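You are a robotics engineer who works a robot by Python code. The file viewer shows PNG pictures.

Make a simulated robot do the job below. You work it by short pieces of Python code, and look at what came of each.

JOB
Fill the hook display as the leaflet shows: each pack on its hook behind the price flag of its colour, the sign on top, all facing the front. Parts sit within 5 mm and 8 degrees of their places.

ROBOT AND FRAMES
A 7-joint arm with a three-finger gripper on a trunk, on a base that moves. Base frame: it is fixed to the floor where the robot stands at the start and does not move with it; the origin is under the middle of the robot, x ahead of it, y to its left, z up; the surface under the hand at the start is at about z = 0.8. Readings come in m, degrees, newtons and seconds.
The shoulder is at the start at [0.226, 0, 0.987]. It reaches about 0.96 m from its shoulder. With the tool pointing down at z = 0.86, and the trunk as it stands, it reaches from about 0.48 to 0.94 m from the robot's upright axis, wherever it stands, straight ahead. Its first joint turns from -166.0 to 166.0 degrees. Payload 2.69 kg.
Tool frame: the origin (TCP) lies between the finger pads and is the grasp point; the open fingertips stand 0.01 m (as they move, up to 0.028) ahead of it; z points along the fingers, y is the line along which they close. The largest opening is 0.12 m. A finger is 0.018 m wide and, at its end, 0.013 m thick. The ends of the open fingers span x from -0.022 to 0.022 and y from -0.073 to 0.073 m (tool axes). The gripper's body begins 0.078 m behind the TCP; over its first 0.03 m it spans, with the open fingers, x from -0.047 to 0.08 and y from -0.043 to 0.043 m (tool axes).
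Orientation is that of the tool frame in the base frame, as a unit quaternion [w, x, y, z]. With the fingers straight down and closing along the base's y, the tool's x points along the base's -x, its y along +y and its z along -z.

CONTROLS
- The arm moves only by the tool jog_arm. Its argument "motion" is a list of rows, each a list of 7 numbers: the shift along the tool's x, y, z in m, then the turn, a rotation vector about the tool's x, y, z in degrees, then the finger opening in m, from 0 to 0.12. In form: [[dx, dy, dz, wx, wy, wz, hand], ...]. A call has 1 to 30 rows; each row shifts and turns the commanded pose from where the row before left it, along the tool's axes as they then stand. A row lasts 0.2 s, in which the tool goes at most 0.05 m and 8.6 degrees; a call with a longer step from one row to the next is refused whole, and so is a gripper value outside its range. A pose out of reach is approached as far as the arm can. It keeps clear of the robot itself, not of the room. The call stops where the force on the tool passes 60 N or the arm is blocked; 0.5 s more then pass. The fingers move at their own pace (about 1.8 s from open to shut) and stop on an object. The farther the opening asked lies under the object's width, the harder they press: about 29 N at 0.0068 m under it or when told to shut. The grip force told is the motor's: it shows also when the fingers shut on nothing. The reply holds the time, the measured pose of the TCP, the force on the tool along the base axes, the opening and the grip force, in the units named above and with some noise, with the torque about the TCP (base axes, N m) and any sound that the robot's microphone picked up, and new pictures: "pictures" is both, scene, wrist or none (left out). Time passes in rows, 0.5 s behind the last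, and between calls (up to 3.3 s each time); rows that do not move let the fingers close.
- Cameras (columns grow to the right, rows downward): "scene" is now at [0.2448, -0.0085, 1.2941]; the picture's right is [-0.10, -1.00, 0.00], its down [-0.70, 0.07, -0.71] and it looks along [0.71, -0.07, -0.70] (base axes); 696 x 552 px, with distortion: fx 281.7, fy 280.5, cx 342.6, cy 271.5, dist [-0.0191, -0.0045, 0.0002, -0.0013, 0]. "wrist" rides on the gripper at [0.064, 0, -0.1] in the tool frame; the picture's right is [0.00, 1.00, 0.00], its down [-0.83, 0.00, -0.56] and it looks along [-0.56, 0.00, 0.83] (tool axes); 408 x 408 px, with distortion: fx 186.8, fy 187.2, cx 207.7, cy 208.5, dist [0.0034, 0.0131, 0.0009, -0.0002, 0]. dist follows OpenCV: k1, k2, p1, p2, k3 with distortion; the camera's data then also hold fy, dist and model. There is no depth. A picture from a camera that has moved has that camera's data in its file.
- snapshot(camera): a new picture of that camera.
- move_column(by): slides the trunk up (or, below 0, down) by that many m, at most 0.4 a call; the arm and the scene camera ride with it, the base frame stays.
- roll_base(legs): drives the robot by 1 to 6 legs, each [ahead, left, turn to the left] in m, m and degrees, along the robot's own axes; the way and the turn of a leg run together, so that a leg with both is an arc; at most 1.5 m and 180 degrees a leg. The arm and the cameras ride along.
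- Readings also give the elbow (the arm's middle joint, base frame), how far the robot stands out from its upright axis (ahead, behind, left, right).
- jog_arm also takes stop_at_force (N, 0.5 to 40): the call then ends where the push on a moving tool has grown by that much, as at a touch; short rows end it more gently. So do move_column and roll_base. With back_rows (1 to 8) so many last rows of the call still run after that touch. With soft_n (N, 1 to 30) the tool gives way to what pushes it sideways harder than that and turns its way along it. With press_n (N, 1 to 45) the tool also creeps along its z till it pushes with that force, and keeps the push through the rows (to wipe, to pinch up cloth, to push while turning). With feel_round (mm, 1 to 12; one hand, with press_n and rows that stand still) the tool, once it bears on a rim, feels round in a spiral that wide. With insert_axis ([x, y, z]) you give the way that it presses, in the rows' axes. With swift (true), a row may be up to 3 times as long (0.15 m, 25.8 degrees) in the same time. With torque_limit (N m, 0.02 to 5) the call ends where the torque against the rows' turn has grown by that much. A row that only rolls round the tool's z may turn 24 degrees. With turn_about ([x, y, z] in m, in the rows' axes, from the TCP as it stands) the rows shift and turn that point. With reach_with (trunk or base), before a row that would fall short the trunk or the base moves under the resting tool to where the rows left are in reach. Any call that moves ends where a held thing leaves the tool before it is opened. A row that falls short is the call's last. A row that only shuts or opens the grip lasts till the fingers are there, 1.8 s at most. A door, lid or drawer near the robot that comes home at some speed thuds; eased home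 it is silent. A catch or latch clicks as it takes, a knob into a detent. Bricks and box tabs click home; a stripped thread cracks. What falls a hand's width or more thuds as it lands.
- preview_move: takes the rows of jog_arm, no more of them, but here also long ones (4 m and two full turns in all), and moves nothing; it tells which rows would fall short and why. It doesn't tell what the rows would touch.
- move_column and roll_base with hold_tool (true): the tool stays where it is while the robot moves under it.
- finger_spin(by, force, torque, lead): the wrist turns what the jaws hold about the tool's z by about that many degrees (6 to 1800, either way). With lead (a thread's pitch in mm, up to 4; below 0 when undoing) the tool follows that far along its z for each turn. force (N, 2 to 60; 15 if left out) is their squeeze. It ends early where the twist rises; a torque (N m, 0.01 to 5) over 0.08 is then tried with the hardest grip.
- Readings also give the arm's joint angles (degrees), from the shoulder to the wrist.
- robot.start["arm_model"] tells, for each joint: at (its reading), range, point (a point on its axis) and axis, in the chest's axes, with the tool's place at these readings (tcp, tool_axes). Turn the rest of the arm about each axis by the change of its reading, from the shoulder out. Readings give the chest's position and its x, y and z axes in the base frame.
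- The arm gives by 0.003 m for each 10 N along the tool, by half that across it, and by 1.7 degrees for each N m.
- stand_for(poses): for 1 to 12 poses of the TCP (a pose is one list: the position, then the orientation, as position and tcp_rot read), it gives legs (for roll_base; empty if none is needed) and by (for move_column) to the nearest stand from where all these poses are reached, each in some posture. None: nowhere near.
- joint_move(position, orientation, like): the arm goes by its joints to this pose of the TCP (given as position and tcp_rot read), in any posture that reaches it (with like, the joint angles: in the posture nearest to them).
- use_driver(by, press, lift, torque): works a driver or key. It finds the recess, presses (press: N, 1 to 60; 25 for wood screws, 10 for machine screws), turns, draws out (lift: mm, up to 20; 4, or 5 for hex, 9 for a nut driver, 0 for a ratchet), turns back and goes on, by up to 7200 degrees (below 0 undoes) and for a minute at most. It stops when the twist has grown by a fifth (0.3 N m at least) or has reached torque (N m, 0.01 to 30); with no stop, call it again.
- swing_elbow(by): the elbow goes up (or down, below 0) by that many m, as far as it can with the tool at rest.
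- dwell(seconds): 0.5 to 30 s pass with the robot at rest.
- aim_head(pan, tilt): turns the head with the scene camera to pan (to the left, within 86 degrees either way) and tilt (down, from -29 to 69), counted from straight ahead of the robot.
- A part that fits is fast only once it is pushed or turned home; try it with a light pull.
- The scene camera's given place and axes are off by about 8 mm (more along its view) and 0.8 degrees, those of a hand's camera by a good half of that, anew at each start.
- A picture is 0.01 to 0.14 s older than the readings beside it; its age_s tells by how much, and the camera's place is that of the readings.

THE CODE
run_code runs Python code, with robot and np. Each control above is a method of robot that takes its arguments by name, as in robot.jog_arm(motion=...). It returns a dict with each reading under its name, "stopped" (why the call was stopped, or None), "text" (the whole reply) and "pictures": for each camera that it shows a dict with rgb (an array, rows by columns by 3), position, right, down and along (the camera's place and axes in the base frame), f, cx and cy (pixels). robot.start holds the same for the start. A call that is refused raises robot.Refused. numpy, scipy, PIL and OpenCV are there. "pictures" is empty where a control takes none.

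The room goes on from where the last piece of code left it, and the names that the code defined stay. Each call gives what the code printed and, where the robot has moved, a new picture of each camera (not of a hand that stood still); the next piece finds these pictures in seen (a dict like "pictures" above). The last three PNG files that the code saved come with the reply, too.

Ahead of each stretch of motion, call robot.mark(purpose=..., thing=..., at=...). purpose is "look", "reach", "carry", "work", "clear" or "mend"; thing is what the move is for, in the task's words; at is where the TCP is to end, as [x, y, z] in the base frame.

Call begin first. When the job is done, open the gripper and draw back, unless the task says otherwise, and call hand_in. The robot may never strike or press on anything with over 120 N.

Request:
begin()

```text
The code runs in /workdir/runs/start0.
t: 0.0
position: [0.5741, -0.0248, 0.999]
tcp_rot: [0.0, 0.0, 1.0, 0.0]
wrist_force: [-0.2, 0.0, -0.3]
moment: [-0.02, 0.01, 0.03]
gripper_width: 0.1202
finger_force: 0.1
joint angles: [70.1, 110.0, -59.8, 118.6, -57.0, 104.5, -121.8]
elbow: [0.3715, -0.302, 1.1289]
trunk travel left (down, up): [-0.564, 0.049]
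robot x, y, heading: [-0.0015, 0.0011, 0.0]
stands out: [0.624, 0.306, 0.306, 0.372]
chest position: [0.1259, 0.0008, 0.9867]
chest axes: [[1.0, 0.0, 0.0], [0.0, 1.0, 0.0], [0.0, 0.0, 1.0]]
head pan, tilt: [-5.5, 44.6]
at 0 s; pictures: scene, wrist
```

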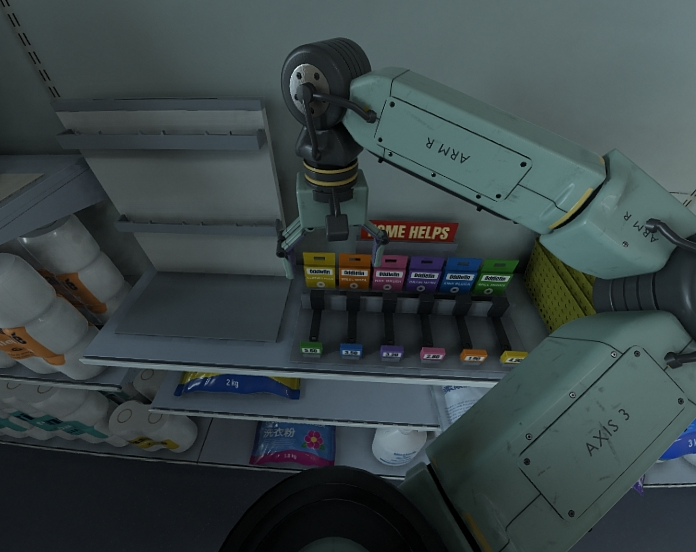

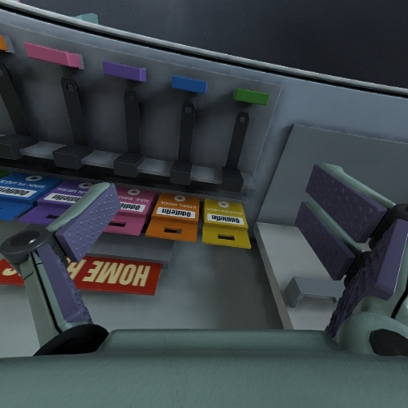

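```python
from PIL import Image
import cv2, os
print(robot.start.keys())
for k,v in robot.start.items():
    if k not in('pictures','text'): print(k,v)
P=robot.start['pictures']
for c in P:
    print(c,{k:v for k,v in P[c].items() if k!='rgb'})
def save(img,name,s=2,box=None,gain=1.0):
    a=img
    if box: a=a[box[1]:box[3],box[0]:box[2]]
    a=np.clip(255*((a/255.)**(1/gain)),0,255).astype(np.uint8)
    im=Image.fromarray(a); im=im.resize((int(im.width*s),int(im.height*s)),Image.BICUBIC); im.save(name)
save(P['scene']['rgb'],'a.png',2,None,1.4)
save(P['scene']['rgb'],'b.png',5,(270,200,560,390),1.4)
save(P['wrist']['rgb'],'c.png',3,None,1.4)
```

```text
dict_keys(['stopped', 'text', 't', 'position', 'tcp_rot', 'wrist_force', 'moment', 'gripper_width', 'finger_force', 'joint angles', 'elbow', 'trunk travel left (down, up)', 'robot x, y, heading', 'stands out', 'chest position', 'chest axes', 'head pan, tilt', 'pictures', 'arm_model'])
stopped None
t 0.0
position [0.5741, -0.0248, 0.999]
tcp_rot [0.0, 0.0, 1.0, 0.0]
wrist_force [-0.2, 0.0, -0.3]
moment [-0.02, 0.01, 0.03]
gripper_width 0.1202
finger_force 0.1
joint angles [70.1, 110.0, -59.8, 118.6, -57.0, 104.5, -121.8]
elbow [0.3715, -0.302, 1.1289]
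trunk travel left (down, up) [-0.564, 0.049]
robot x, y, heading [-0.0015, 0.0011, 0.0]
stands out [0.624, 0.306, 0.306, 0.372]
chest position [0.1259, 0.0008, 0.9867]
chest axes [[1.0, 0.0, 0.0], [0.0, 1.0, 0.0], [0.0, 0.0, 1.0]]
head pan, tilt [-5.5, 44.6]
arm_model {'at': [70.14, 110.02, -59.85, 118.62, -57.05, 104.5, -121.76], 'range': [[-164.0, 164.0], [-66.0, 124.0], [-147.0, 147.0], [2.0, 147.0], [-164.0, 164.0], [-115.0, 115.0], [-172.0, 172.0]], 'point': [[0.1, 0.0, 0.1], [0.1, 0.0, 0.0], [0.1345, -0.0954, 0.037], [0.2415, -0.3021, 0.1399], [0.3229, -0.2269, 0.1873], [0.4477, -0.0254, 0.2486], [0.4477, -0.0254, 0.1786]], 'axis': [[0.0, 0.0, -1.0], [-0.9405, -0.3397, 0.0], [0.3191, -0.8837, 0.3423], [-0.573, 0.1078, 0.8124], [0.5097, 0.8231, 0.2503], [-0.8502, 0.5265, 0.0], [0.0, 0.0, -1.0]], 'slides': [False, False, False, False, False, False, False], 'tcp': [0.4477, -0.0254, 0.0132], 'tool_axes': [[-1.0, 0.0002, 0.0], [0.0002, 1.0, 0.0], [0.0, 0.0, -1.0]]}
scene {'position': array([ 0.2448, -0.0085,  1.2941]), 'right': array([-0.0951, -0.9955,  0.    ]), 'down': array([-0.6988,  0.0668, -0.7122]), 'along': array([ 0.709 , -0.0677, -0.7019]), 'f': 281.7, 'cx': 342.6, 'cy': 271.5, 'fy': 280.5, 'dist': array([-0.0191, -0.0045,  0.0002, -0.0013,  0.    ]), 'model': 'radial', 'age_s': 0.089}
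wrist {'position': array([ 0.5095, -0.0256,  1.0992]), 'right': array([-0.0035,  1.    , -0.0015]), 'down': array([0.8314, 0.0038, 0.5556]), 'along': array([ 5.556e-01,  8.000e-04, -8.314e-01]), 'f': 186.8, 'cx': 207.7, 'cy': 208.5, 'fy': 187.2, 'dist': array([ 0.0034,  0.0131,  0.0009, -0.0002,  0.    ]), 'model': 'radial', 'age_s': 0.073}
at 0 s; pictures: a.png, b.png, c.png
```

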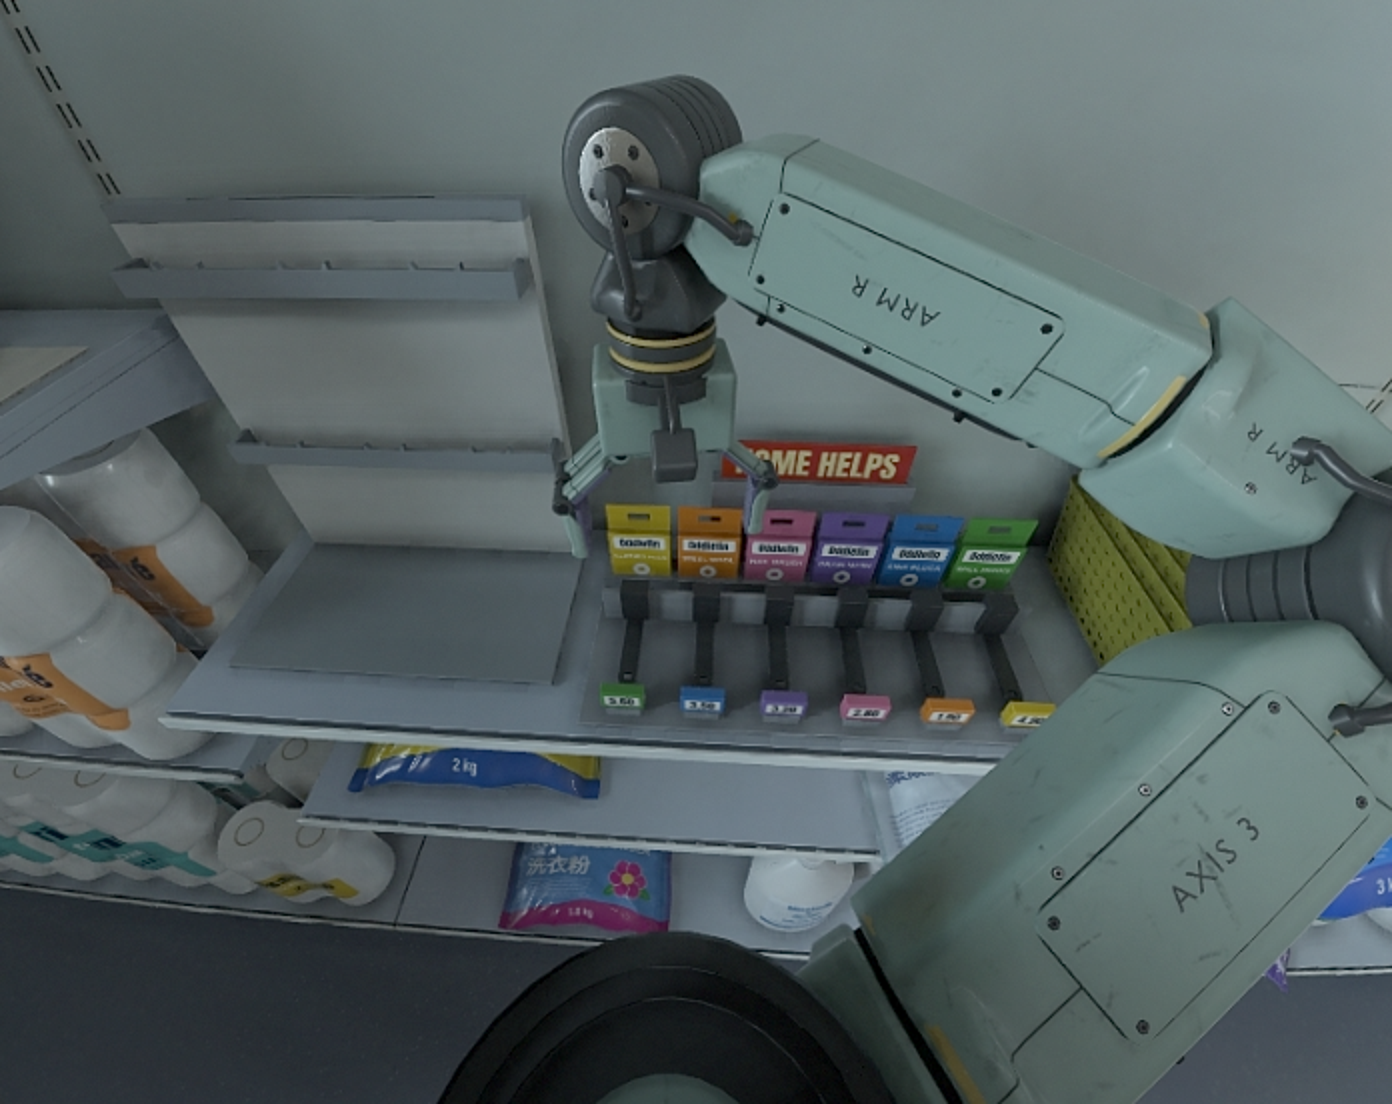

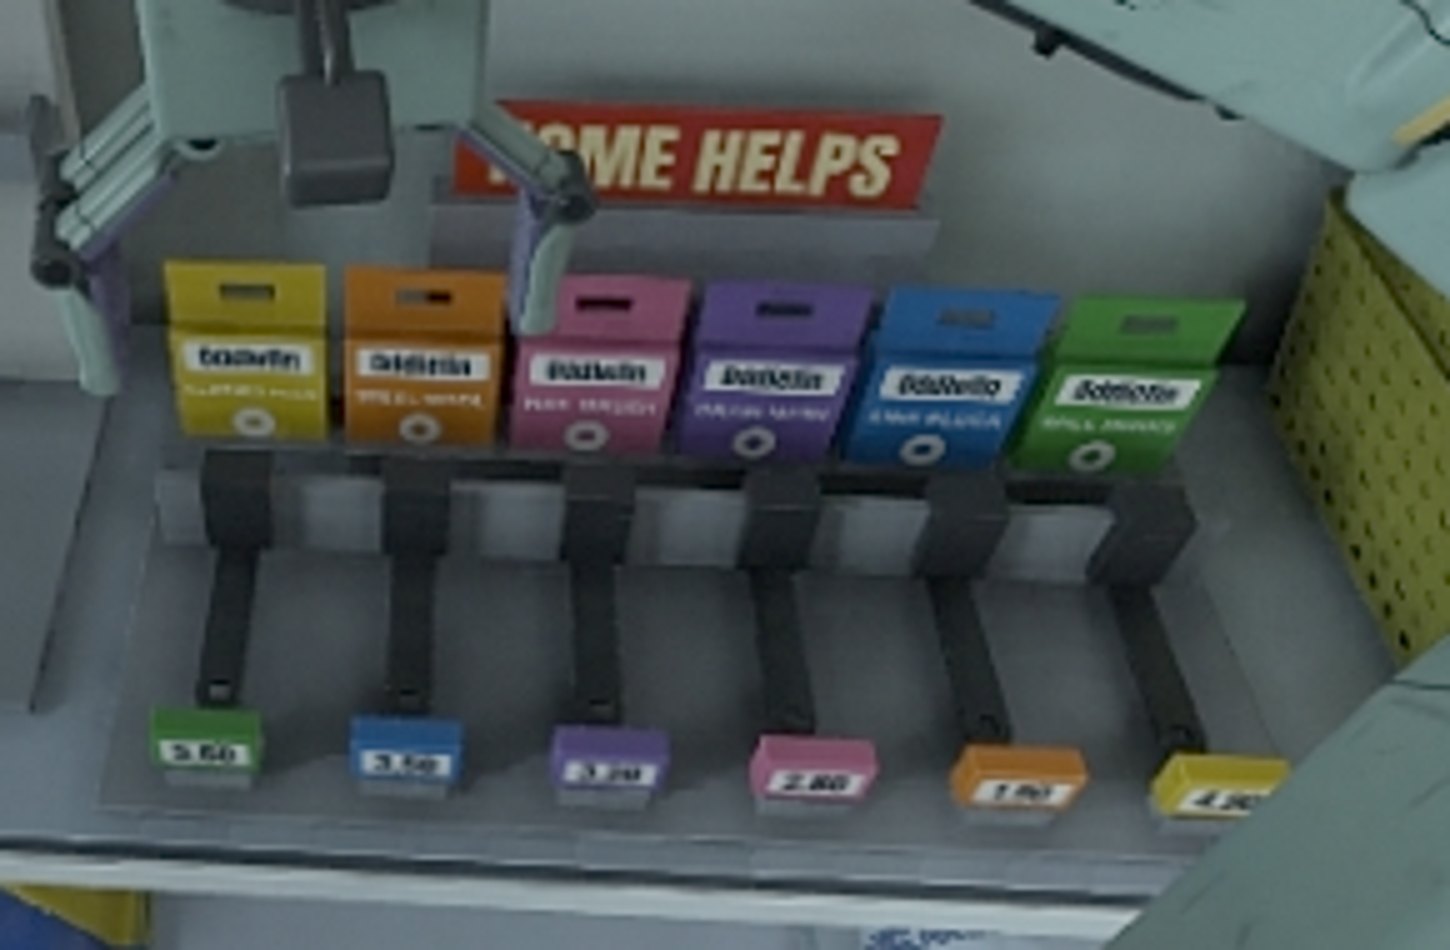

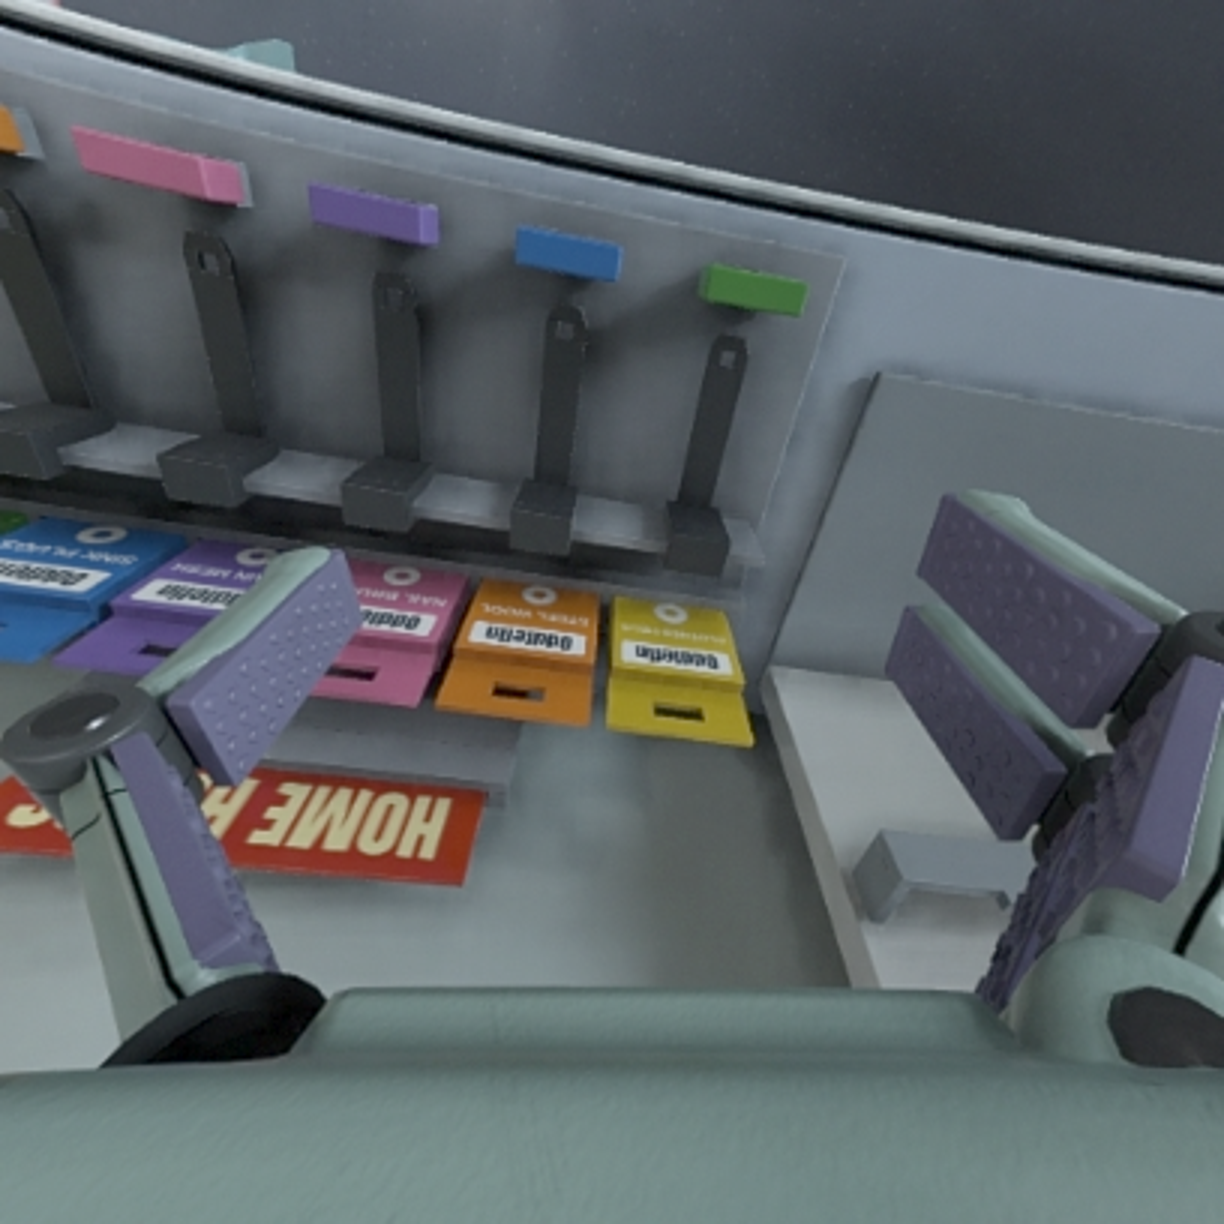

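```python
S0=P['scene']; W0=P['wrist']
robot.mark(purpose="look",thing="leaflet",at=[0.574,-0.025,0.999])
r=robot.aim_head(pan=45,tilt=30)
print(r['text'])
S1=r['pictures']['scene']
save(S1['rgb'],'a.png',2,None,1.4)
```

```text
t: 1.6
position: [0.5741, -0.0248, 0.999]
tcp_rot: [0.0, 0.0, 1.0, 0.0]
wrist_force: [0.0, 1.0, 0.8]
moment: [-0.01, 0.02, -0.03]
gripper_width: 0.1202
finger_force: 0.0
joint angles: [70.1, 110.0, -59.8, 118.6, -57.0, 104.5, -121.8]
elbow: [0.3715, -0.302, 1.1289]
trunk travel left (down, up): [-0.564, 0.049]
robot x, y, heading: [-0.0015, 0.0011, 0.0]
stands out: [0.624, 0.306, 0.306, 0.372]
chest position: [0.1259, 0.0008, 0.9867]
chest axes: [[1.0, 0.0, 0.0], [0.0, 1.0, 0.0], [0.0, 0.0, 1.0]]
head pan, tilt: [44.9, 29.9]
at 2 s; pictures: scene, wrist, a.png
```

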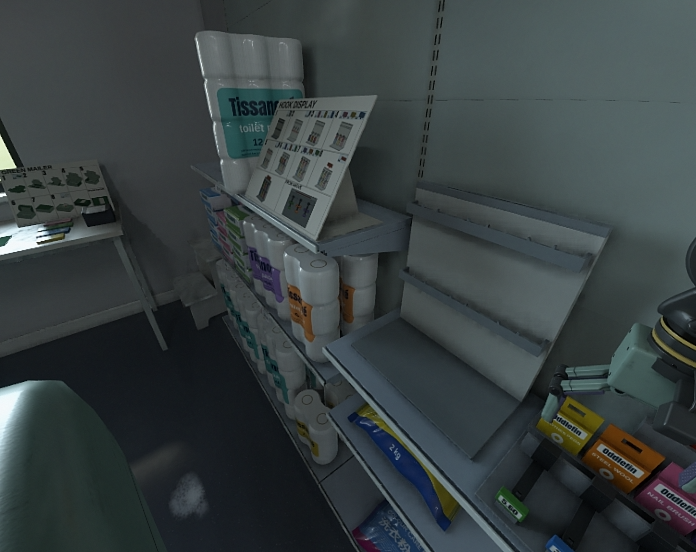

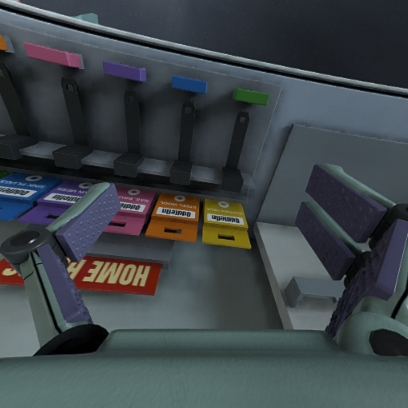

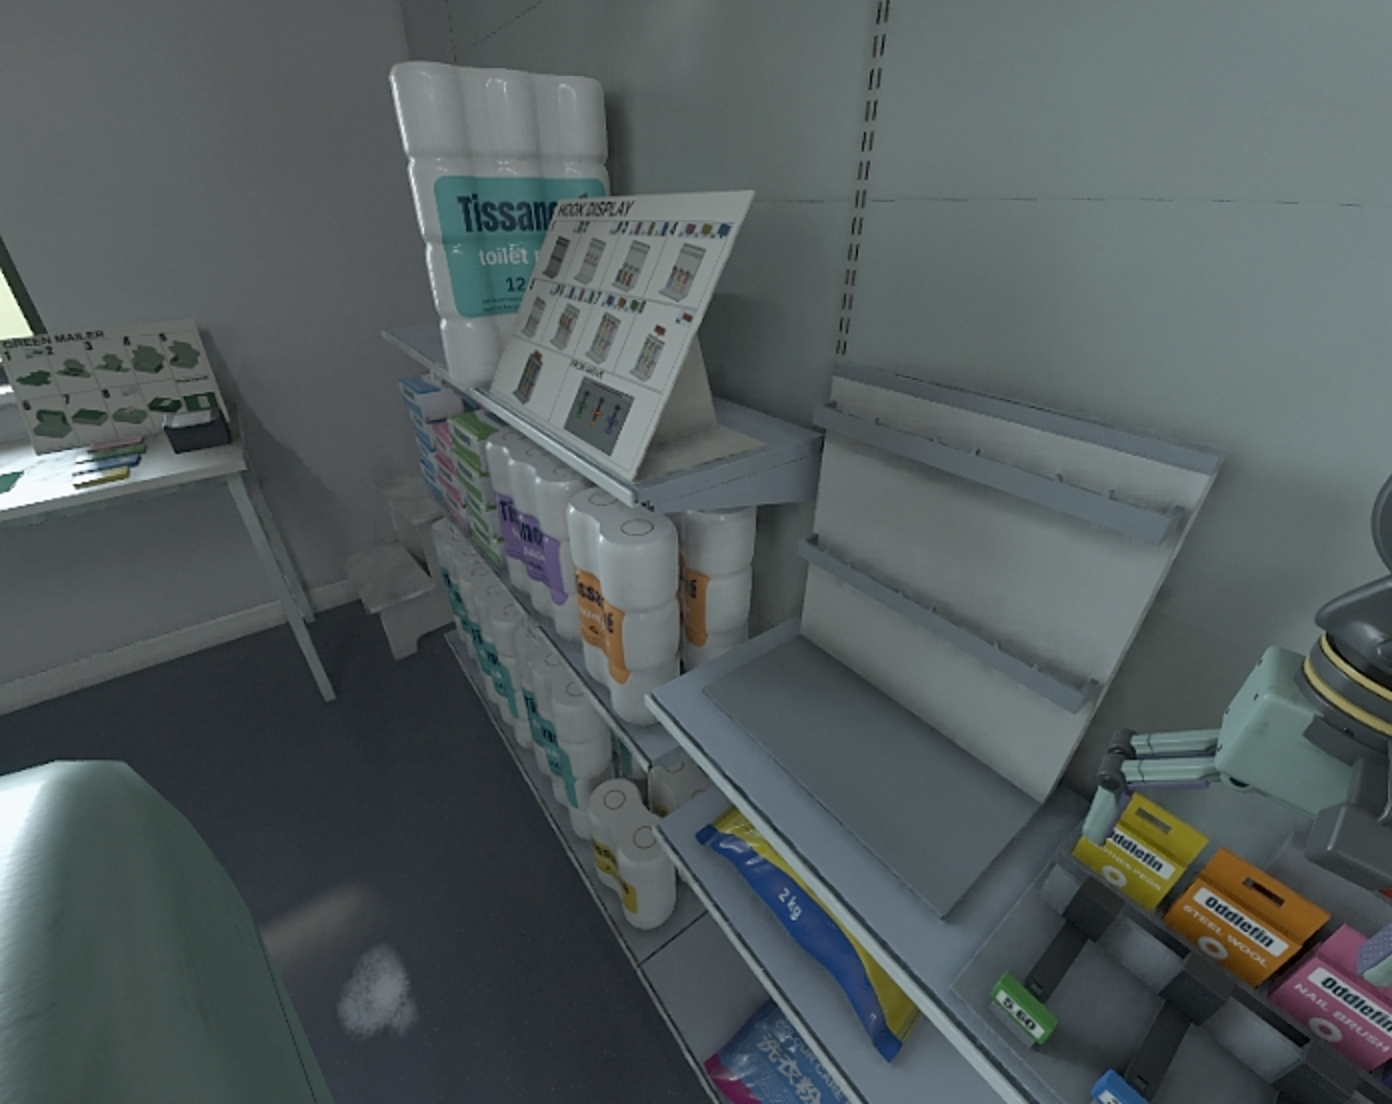

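```python
def avg(cam,n=8):
    ps=[robot.snapshot(camera=cam)['pictures'][cam] for _ in range(n)]
    p=dict(ps[-1]); p['rgb']=np.mean([q['rgb'].astype(float) for q in ps],0)
    return p
S1=avg('scene',12)
print({k:v for k,v in S1.items() if k!='rgb'})
src=np.float32([[279,99.5],[377,95],[316,240],[245,195]])
dst=np.float32([[0,0],[1300,0],[1300,1000],[0,1000]])
H=cv2.getPerspectiveTransform(src,dst)
w=cv2.warpPerspective(S1['rgb'].astype(np.float32),H,(1300,1000),flags=cv2.INTER_CUBIC)
save(np.clip(w*1.7,0,255),'a.png',1)
save(np.clip(S1['rgb']*1.7,0,255),'b.png',8,(235,85,385,250))
def ray(p,u,v):
    K=np.array([[p['f'],0,p['cx']],[0,p['fy'],p['cy']],[0,0,1]])
    x,y=cv2.undistortPoints(np.array([[[u,v]]],float),K,np.array(p['dist'],float))[0,0]
    d=x*np.array(p['right'])+y*np.array(p['down'])+np.array(p['along'])
    return np.array(p['position'],float),d/np.linalg.norm(d)
def onz(p,u,v,z):
    o,d=ray(p,u,v); return o+d*(z-o[2])/d[2]
def tri(*obs):
    A=np.zeros((3,3));b=np.zeros(3);rs=[]
    for p,u,v in obs:
        o,d=ray(p,u,v);M=np.eye(3)-np.outer(d,d);A+=M;b+=M@o;rs.append((o,M))
    X=np.linalg.solve(A,b)
    return X,[round(float(np.linalg.norm(M@(X-o))),4) for o,M in rs]
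def proj(p,X):
    X=np.atleast_2d(np.array(X,float))-p['position']
    c=np.stack([X@p['right'],X@p['down'],X@p['along']],1)
    K=np.array([[p['f'],0,p['cx']],[0,p['fy'],p['cy']],[0,0,1]])
    return cv2.projectPoints(c,np.zeros(3),np.zeros(3),K,np.array(p['dist'],float))[0][:,0]
np.set_printoptions(precision=4,suppress=True)
print('base corner',tri((S0,277,341),(W0,292.5,124),(S1,472,457)))
print('tray corner',tri((S0,290,361),(W0,281.5,85.5),(S1,475.5,493)))
print('yellow top l',tri((S0,302.7,252),(W0,251,248),(S1,568,397)))
print('board top r',tri((S0,262,99),(S1,610,228)))
print('board top l',tri((S0,52,101),(S1,417,183)))
print(onz(S0,80,358,.8),onz(S0,500,372,.8))
```

```text
{'position': array([0.2265, 0.0703, 1.3183]), 'right': array([ 0.7063, -0.7079,  0.    ]), 'down': array([-0.3534, -0.3526, -0.8665]), 'along': array([ 0.6134,  0.612 , -0.4992]), 'f': 281.7, 'cx': 342.6, 'cy': 271.5, 'fy': 280.5, 'dist': array([-0.0191, -0.0045,  0.0002, -0.0013,  0.    ]), 'model': 'radial', 'age_s': 0.074}
base corner (array([0.5556, 0.0922, 0.8111]), [0.0037, 0.0027, 0.0022])
tray corner (array([0.5104, 0.0659, 0.809 ]), [0.0029, 0.0037, 0.0019])
yellow top l (array([0.6476, 0.0216, 0.9564]), [0.0061, 0.0057, 0.0049])
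board top r (array([0.7095, 0.0622, 1.1905]), [0.0005, 0.0005])
board top l (array([0.7464, 0.3748, 1.1918]), [0.0015, 0.0015])
[0.5539 0.4717 0.8   ] [ 0.4518 -0.3207  0.8   ]
at 2 s; pictures: a.png, b.png
```

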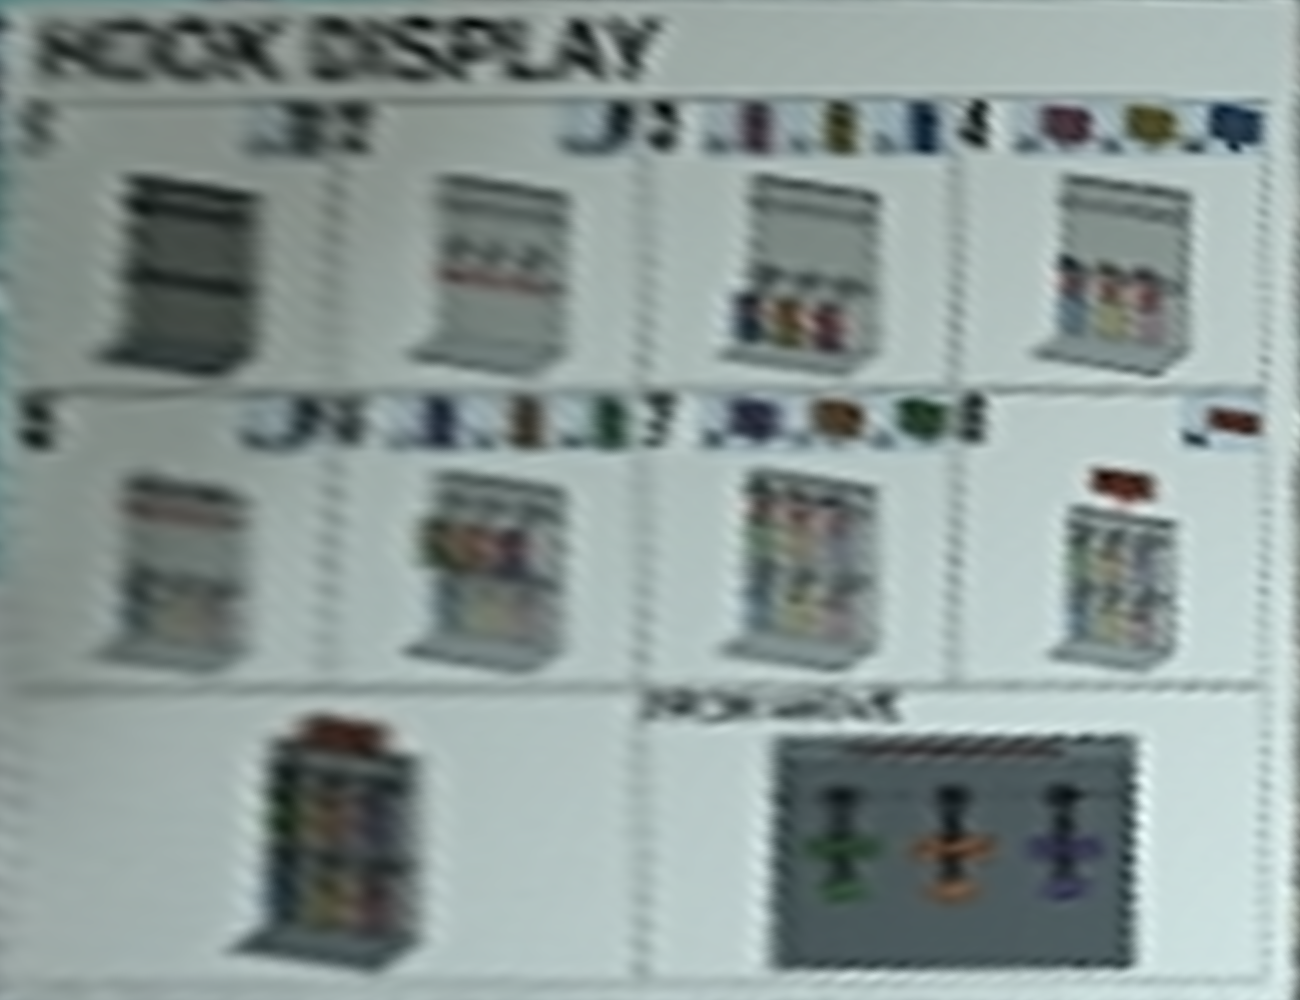

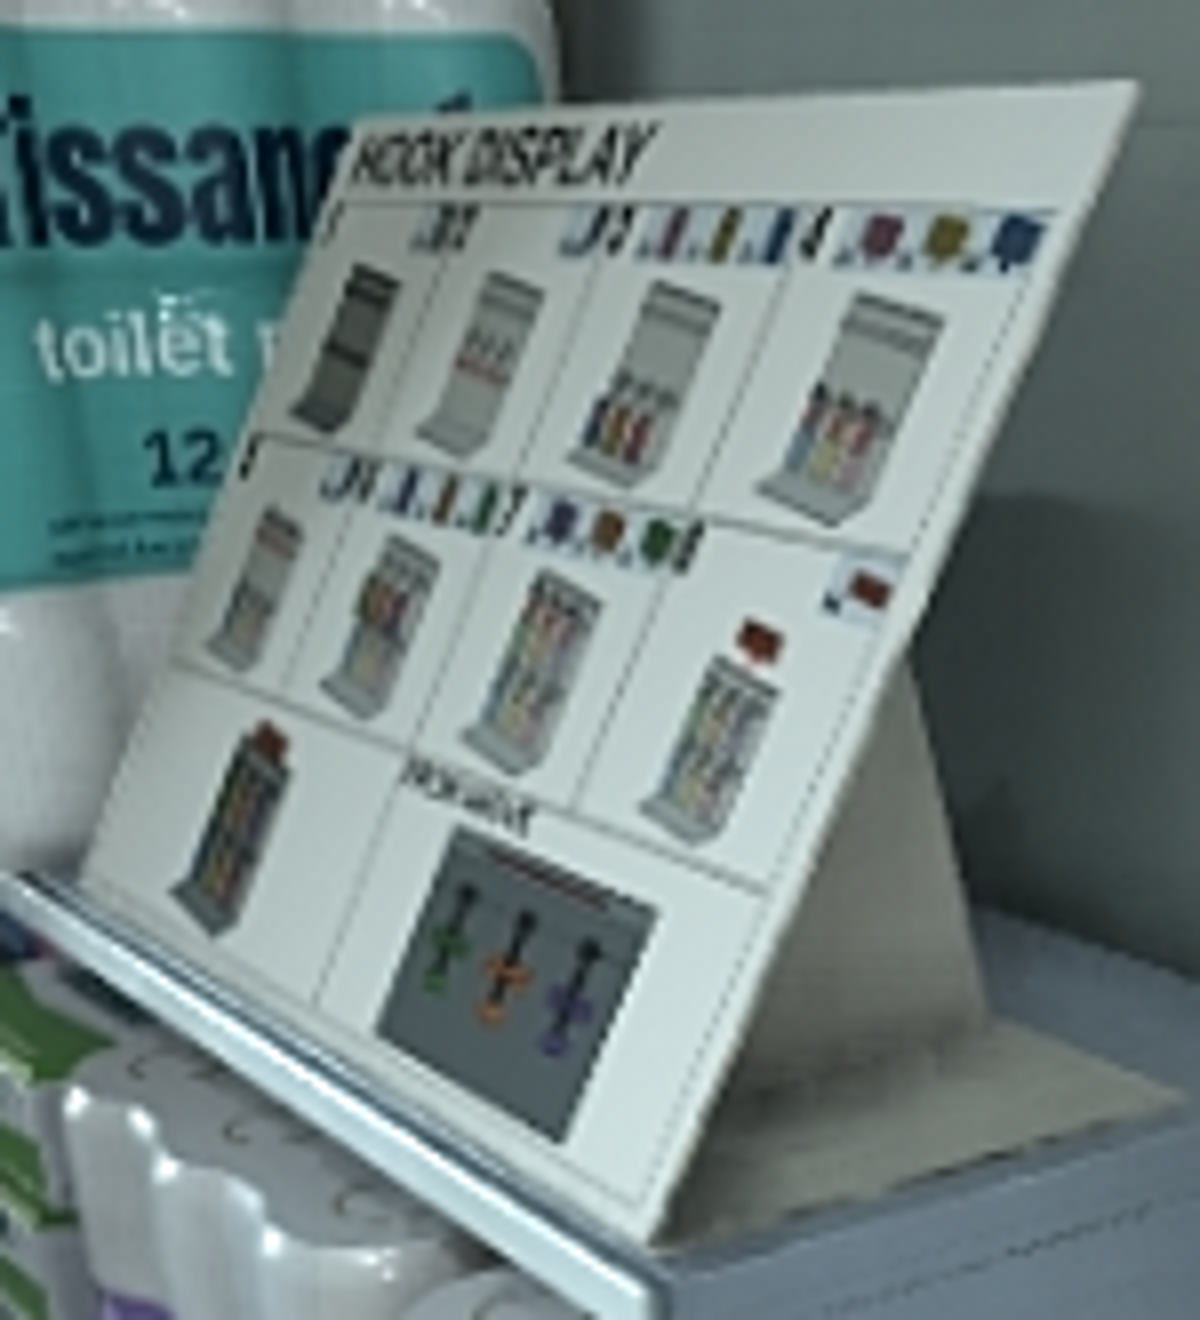

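```python
W0=avg('wrist',10)
robot.mark(purpose="look",thing="hook display and leaflet",at=[0.574,-0.025,0.999])
r=robot.aim_head(pan=20,tilt=36)
S2=avg('scene',16)
print({k:v for k,v in S2.items() if k!='rgb'})
save(S2['rgb'],'a.png',2,None,1.5)
save(S1['rgb'],'b.png',5,(385,170,625,410),1.6)
save(S1['rgb'],'c.png',6,(466,380,696,552),1.8)
```

```text
{'position': array([0.2462, 0.0329, 1.308 ]), 'right': array([ 0.3434, -0.9392,  0.    ]), 'down': array([-0.552 , -0.2018, -0.8091]), 'along': array([ 0.7599,  0.2778, -0.5877]), 'f': 281.7, 'cx': 342.6, 'cy': 271.5, 'fy': 280.5, 'dist': array([-0.0191, -0.0045,  0.0002, -0.0013,  0.    ]), 'model': 'radial', 'age_s': 0.095}
at 3 s; pictures: scene, wrist, a.png, b.png, c.png
```

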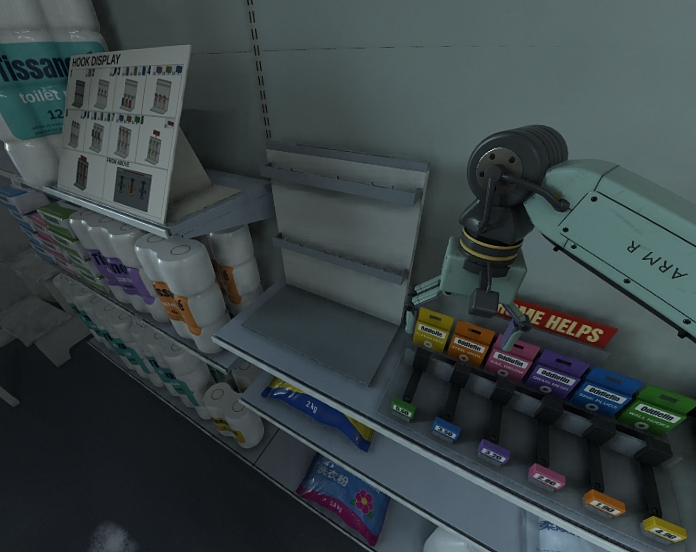

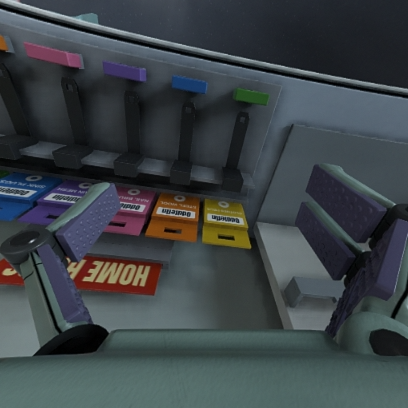

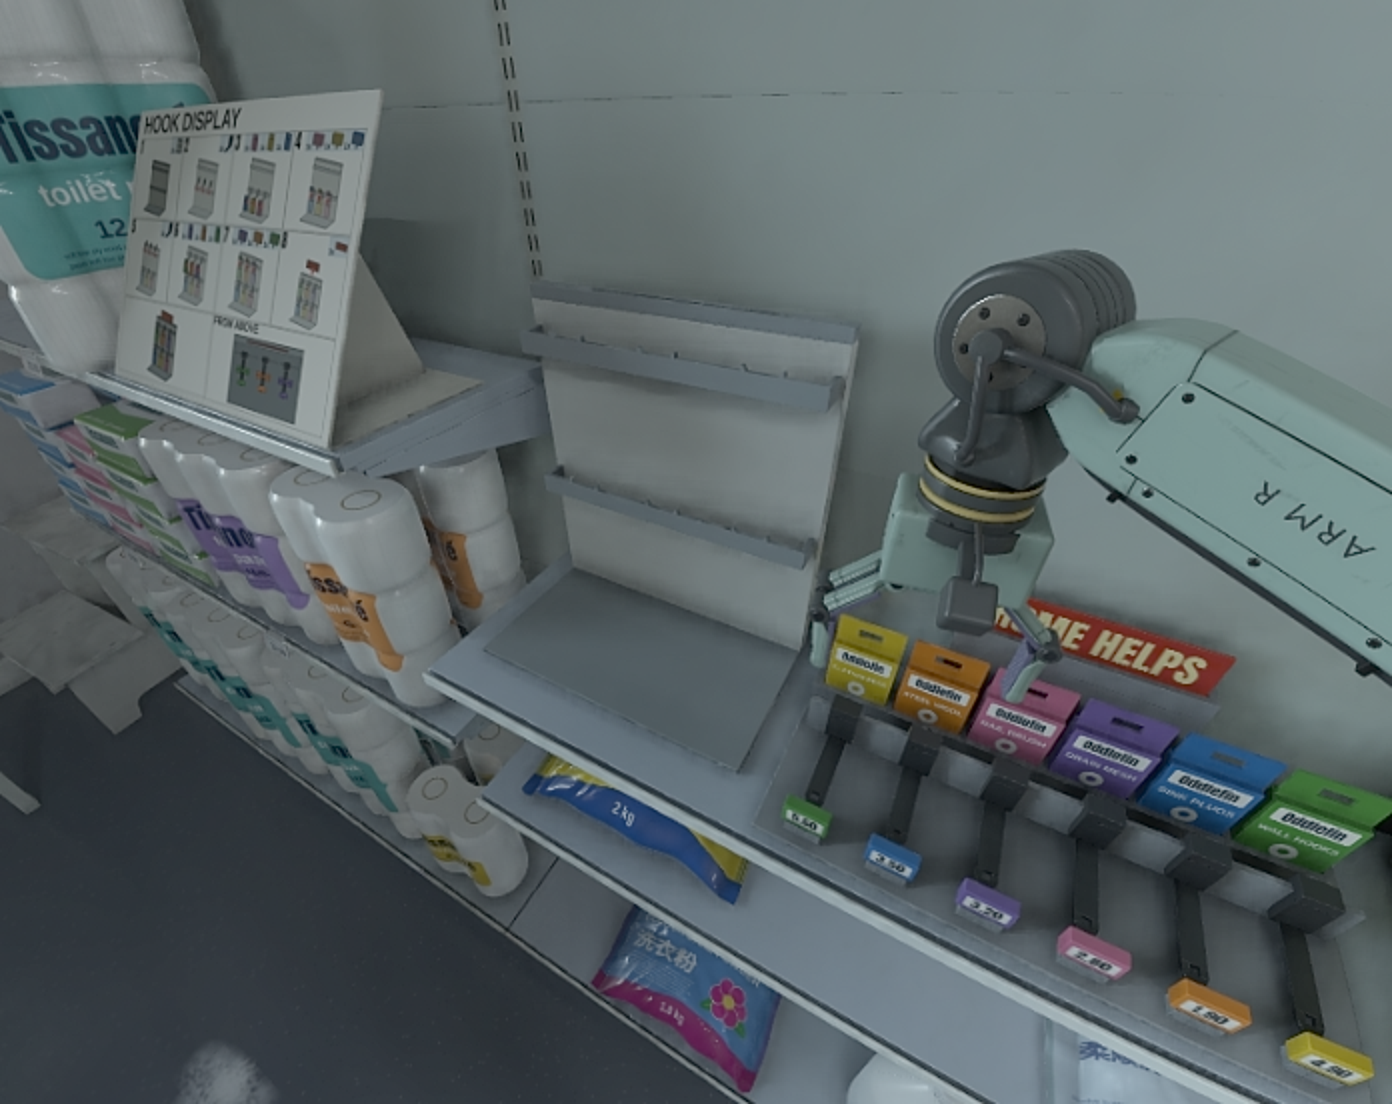

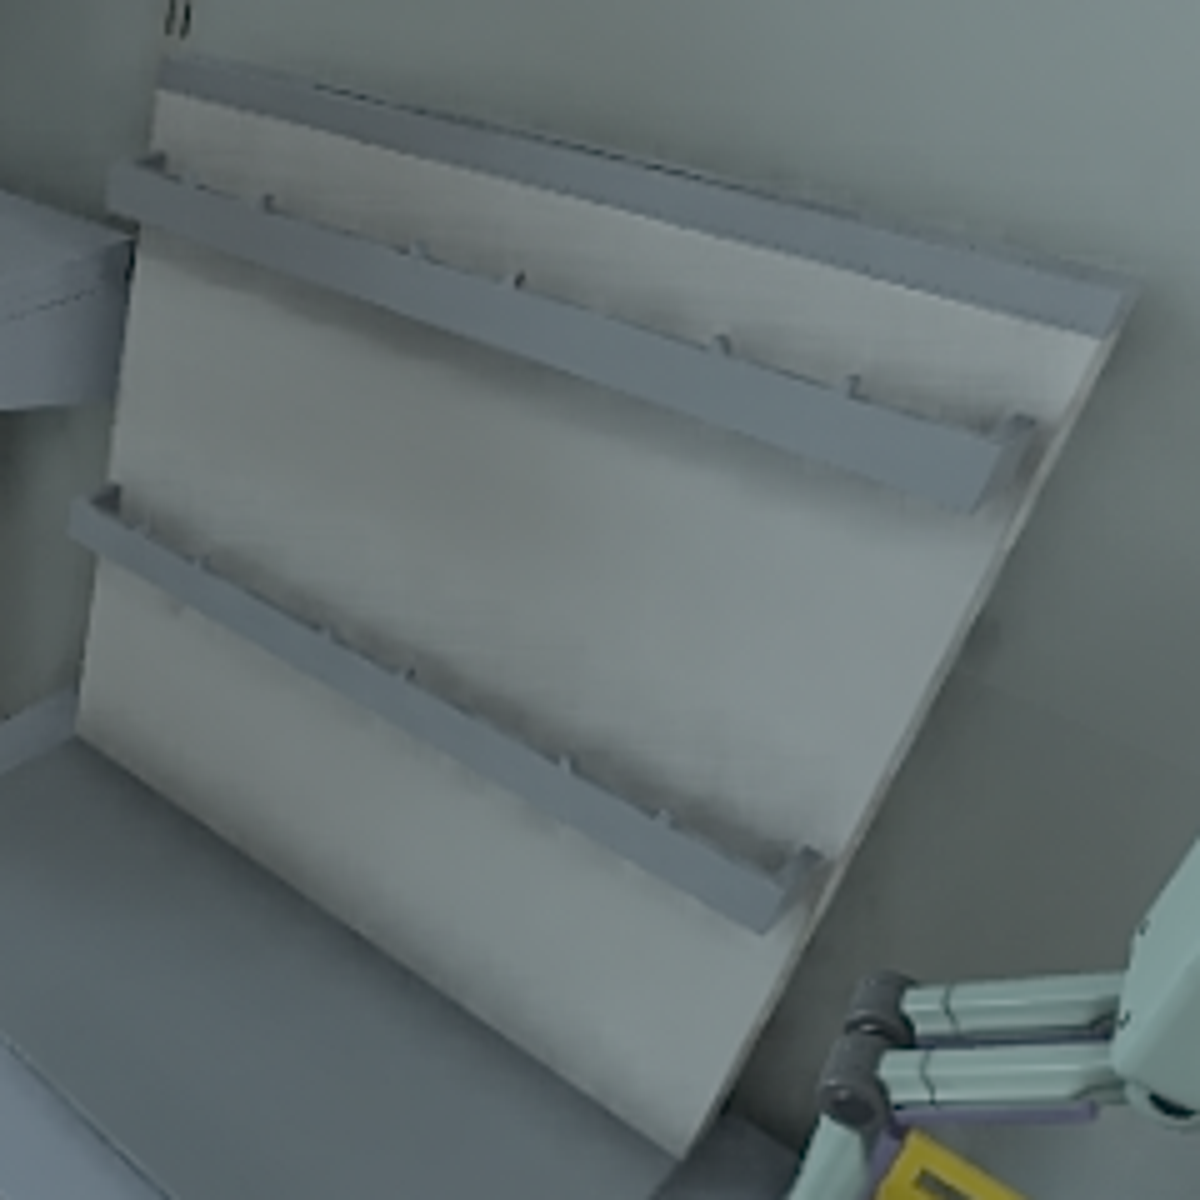

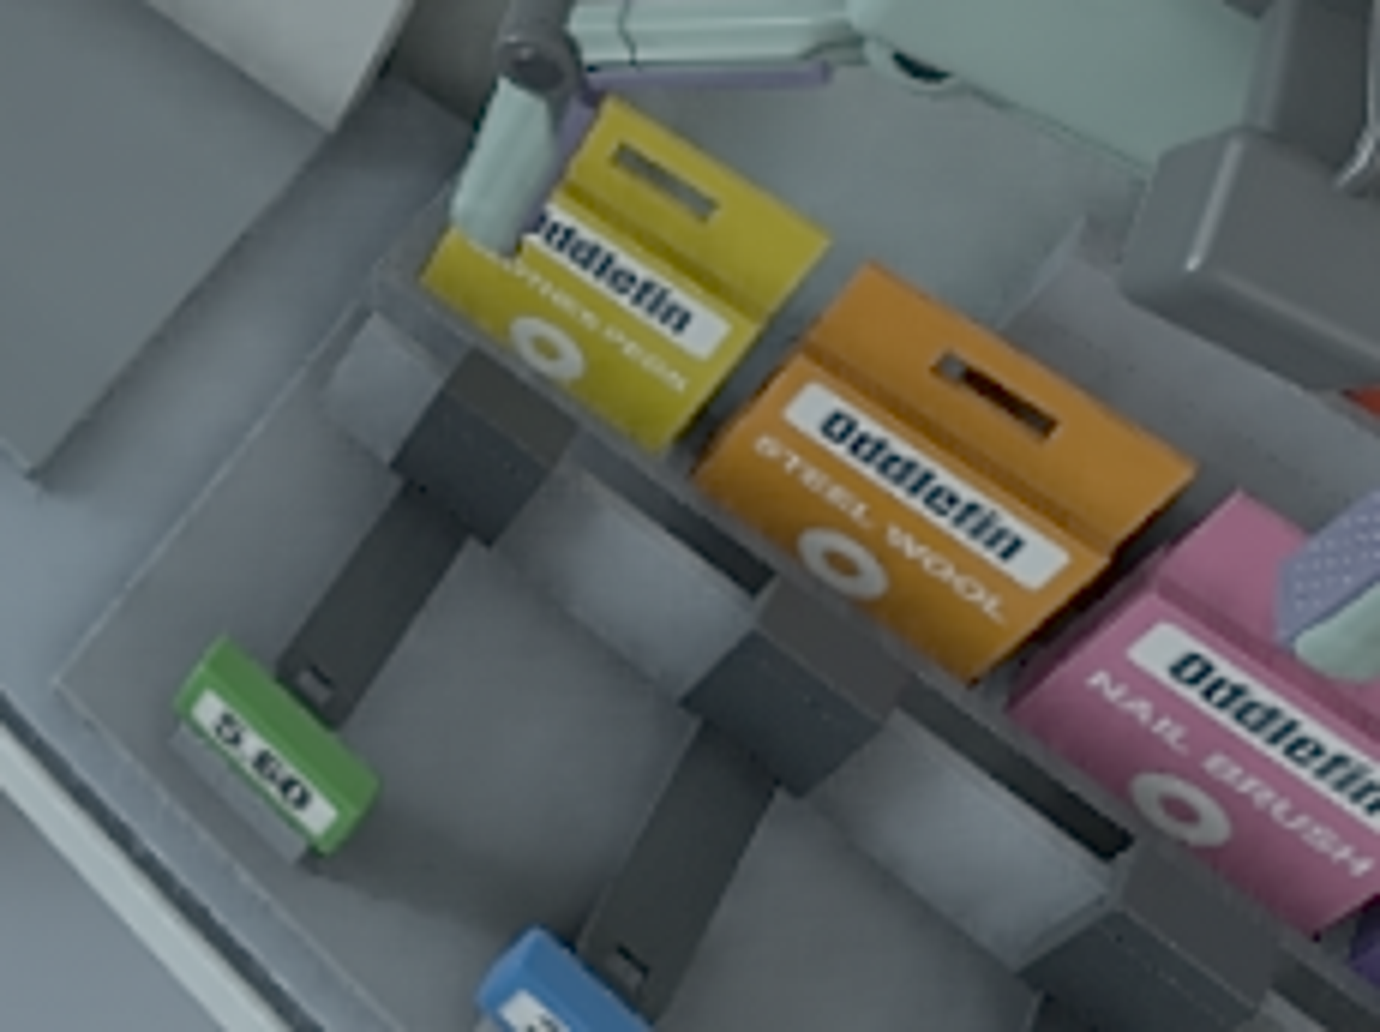

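```python
src=np.float32([[71,54],[191,45],[164,223],[57,186]])
H=cv2.getPerspectiveTransform(src,dst)
w=cv2.warpPerspective(S2['rgb'].astype(np.float32),H,(1300,1000),flags=cv2.INTER_LANCZOS4)
save(np.clip(w*2.0,0,255),'a.png',1)
from PIL import ImageDraw
def zoom(p,name,box,s,gain=1.6,pts=None,lines=None,stretch=False):
    a=np.array(p['rgb'],float)[box[1]:box[3],box[0]:box[2]]
    if stretch:
        lo,hi=np.percentile(a,[0.5,99.5]); a=np.clip((a-lo)/(hi-lo),0,1)*255
    a=np.clip(255*((a/255.)**(1/gain)),0,255).astype(np.uint8)
    im=Image.fromarray(a).resize((a.shape[1]*s,a.shape[0]*s),Image.BICUBIC)
    d=ImageDraw.Draw(im)
    T=lambda u,v:((u-box[0]+.5)*s,(v-box[1]+.5)*s)
    st=10 if s>=5 else 20
    for u in range(-(-box[0]//st)*st,box[2],st):
        x,_=T(u,0); d.line([x,0,x,6],fill=(255,255,0)); d.text((x-8,7),str(u),fill=(255,255,0))
    for v in range(-(-box[1]//st)*st,box[3],st):
        _,y=T(0,v); d.line([0,y,6,y],fill=(255,255,0)); d.text((8,y-5),str(v),fill=(255,255,0))
    if pts is not None:
        for u,v in proj(p,pts):
            x,y=T(u,v); d.ellipse([x-2,y-2,x+2,y+2],outline=(255,0,0))
    if lines is not None:
        for L in lines:
            q=[T(u,v) for u,v in proj(p,L)]; d.line(q,fill=(255,40,40))
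    im.save(name)
    return im
zoom(S2,'b.png',(230,130,440,395),5,1.3,stretch=True)
zoom(S2,'c.png',(370,290,696,552),4,1.5,stretch=True)
```

```text
at 3 s; pictures: a.png, b.png, c.png
```

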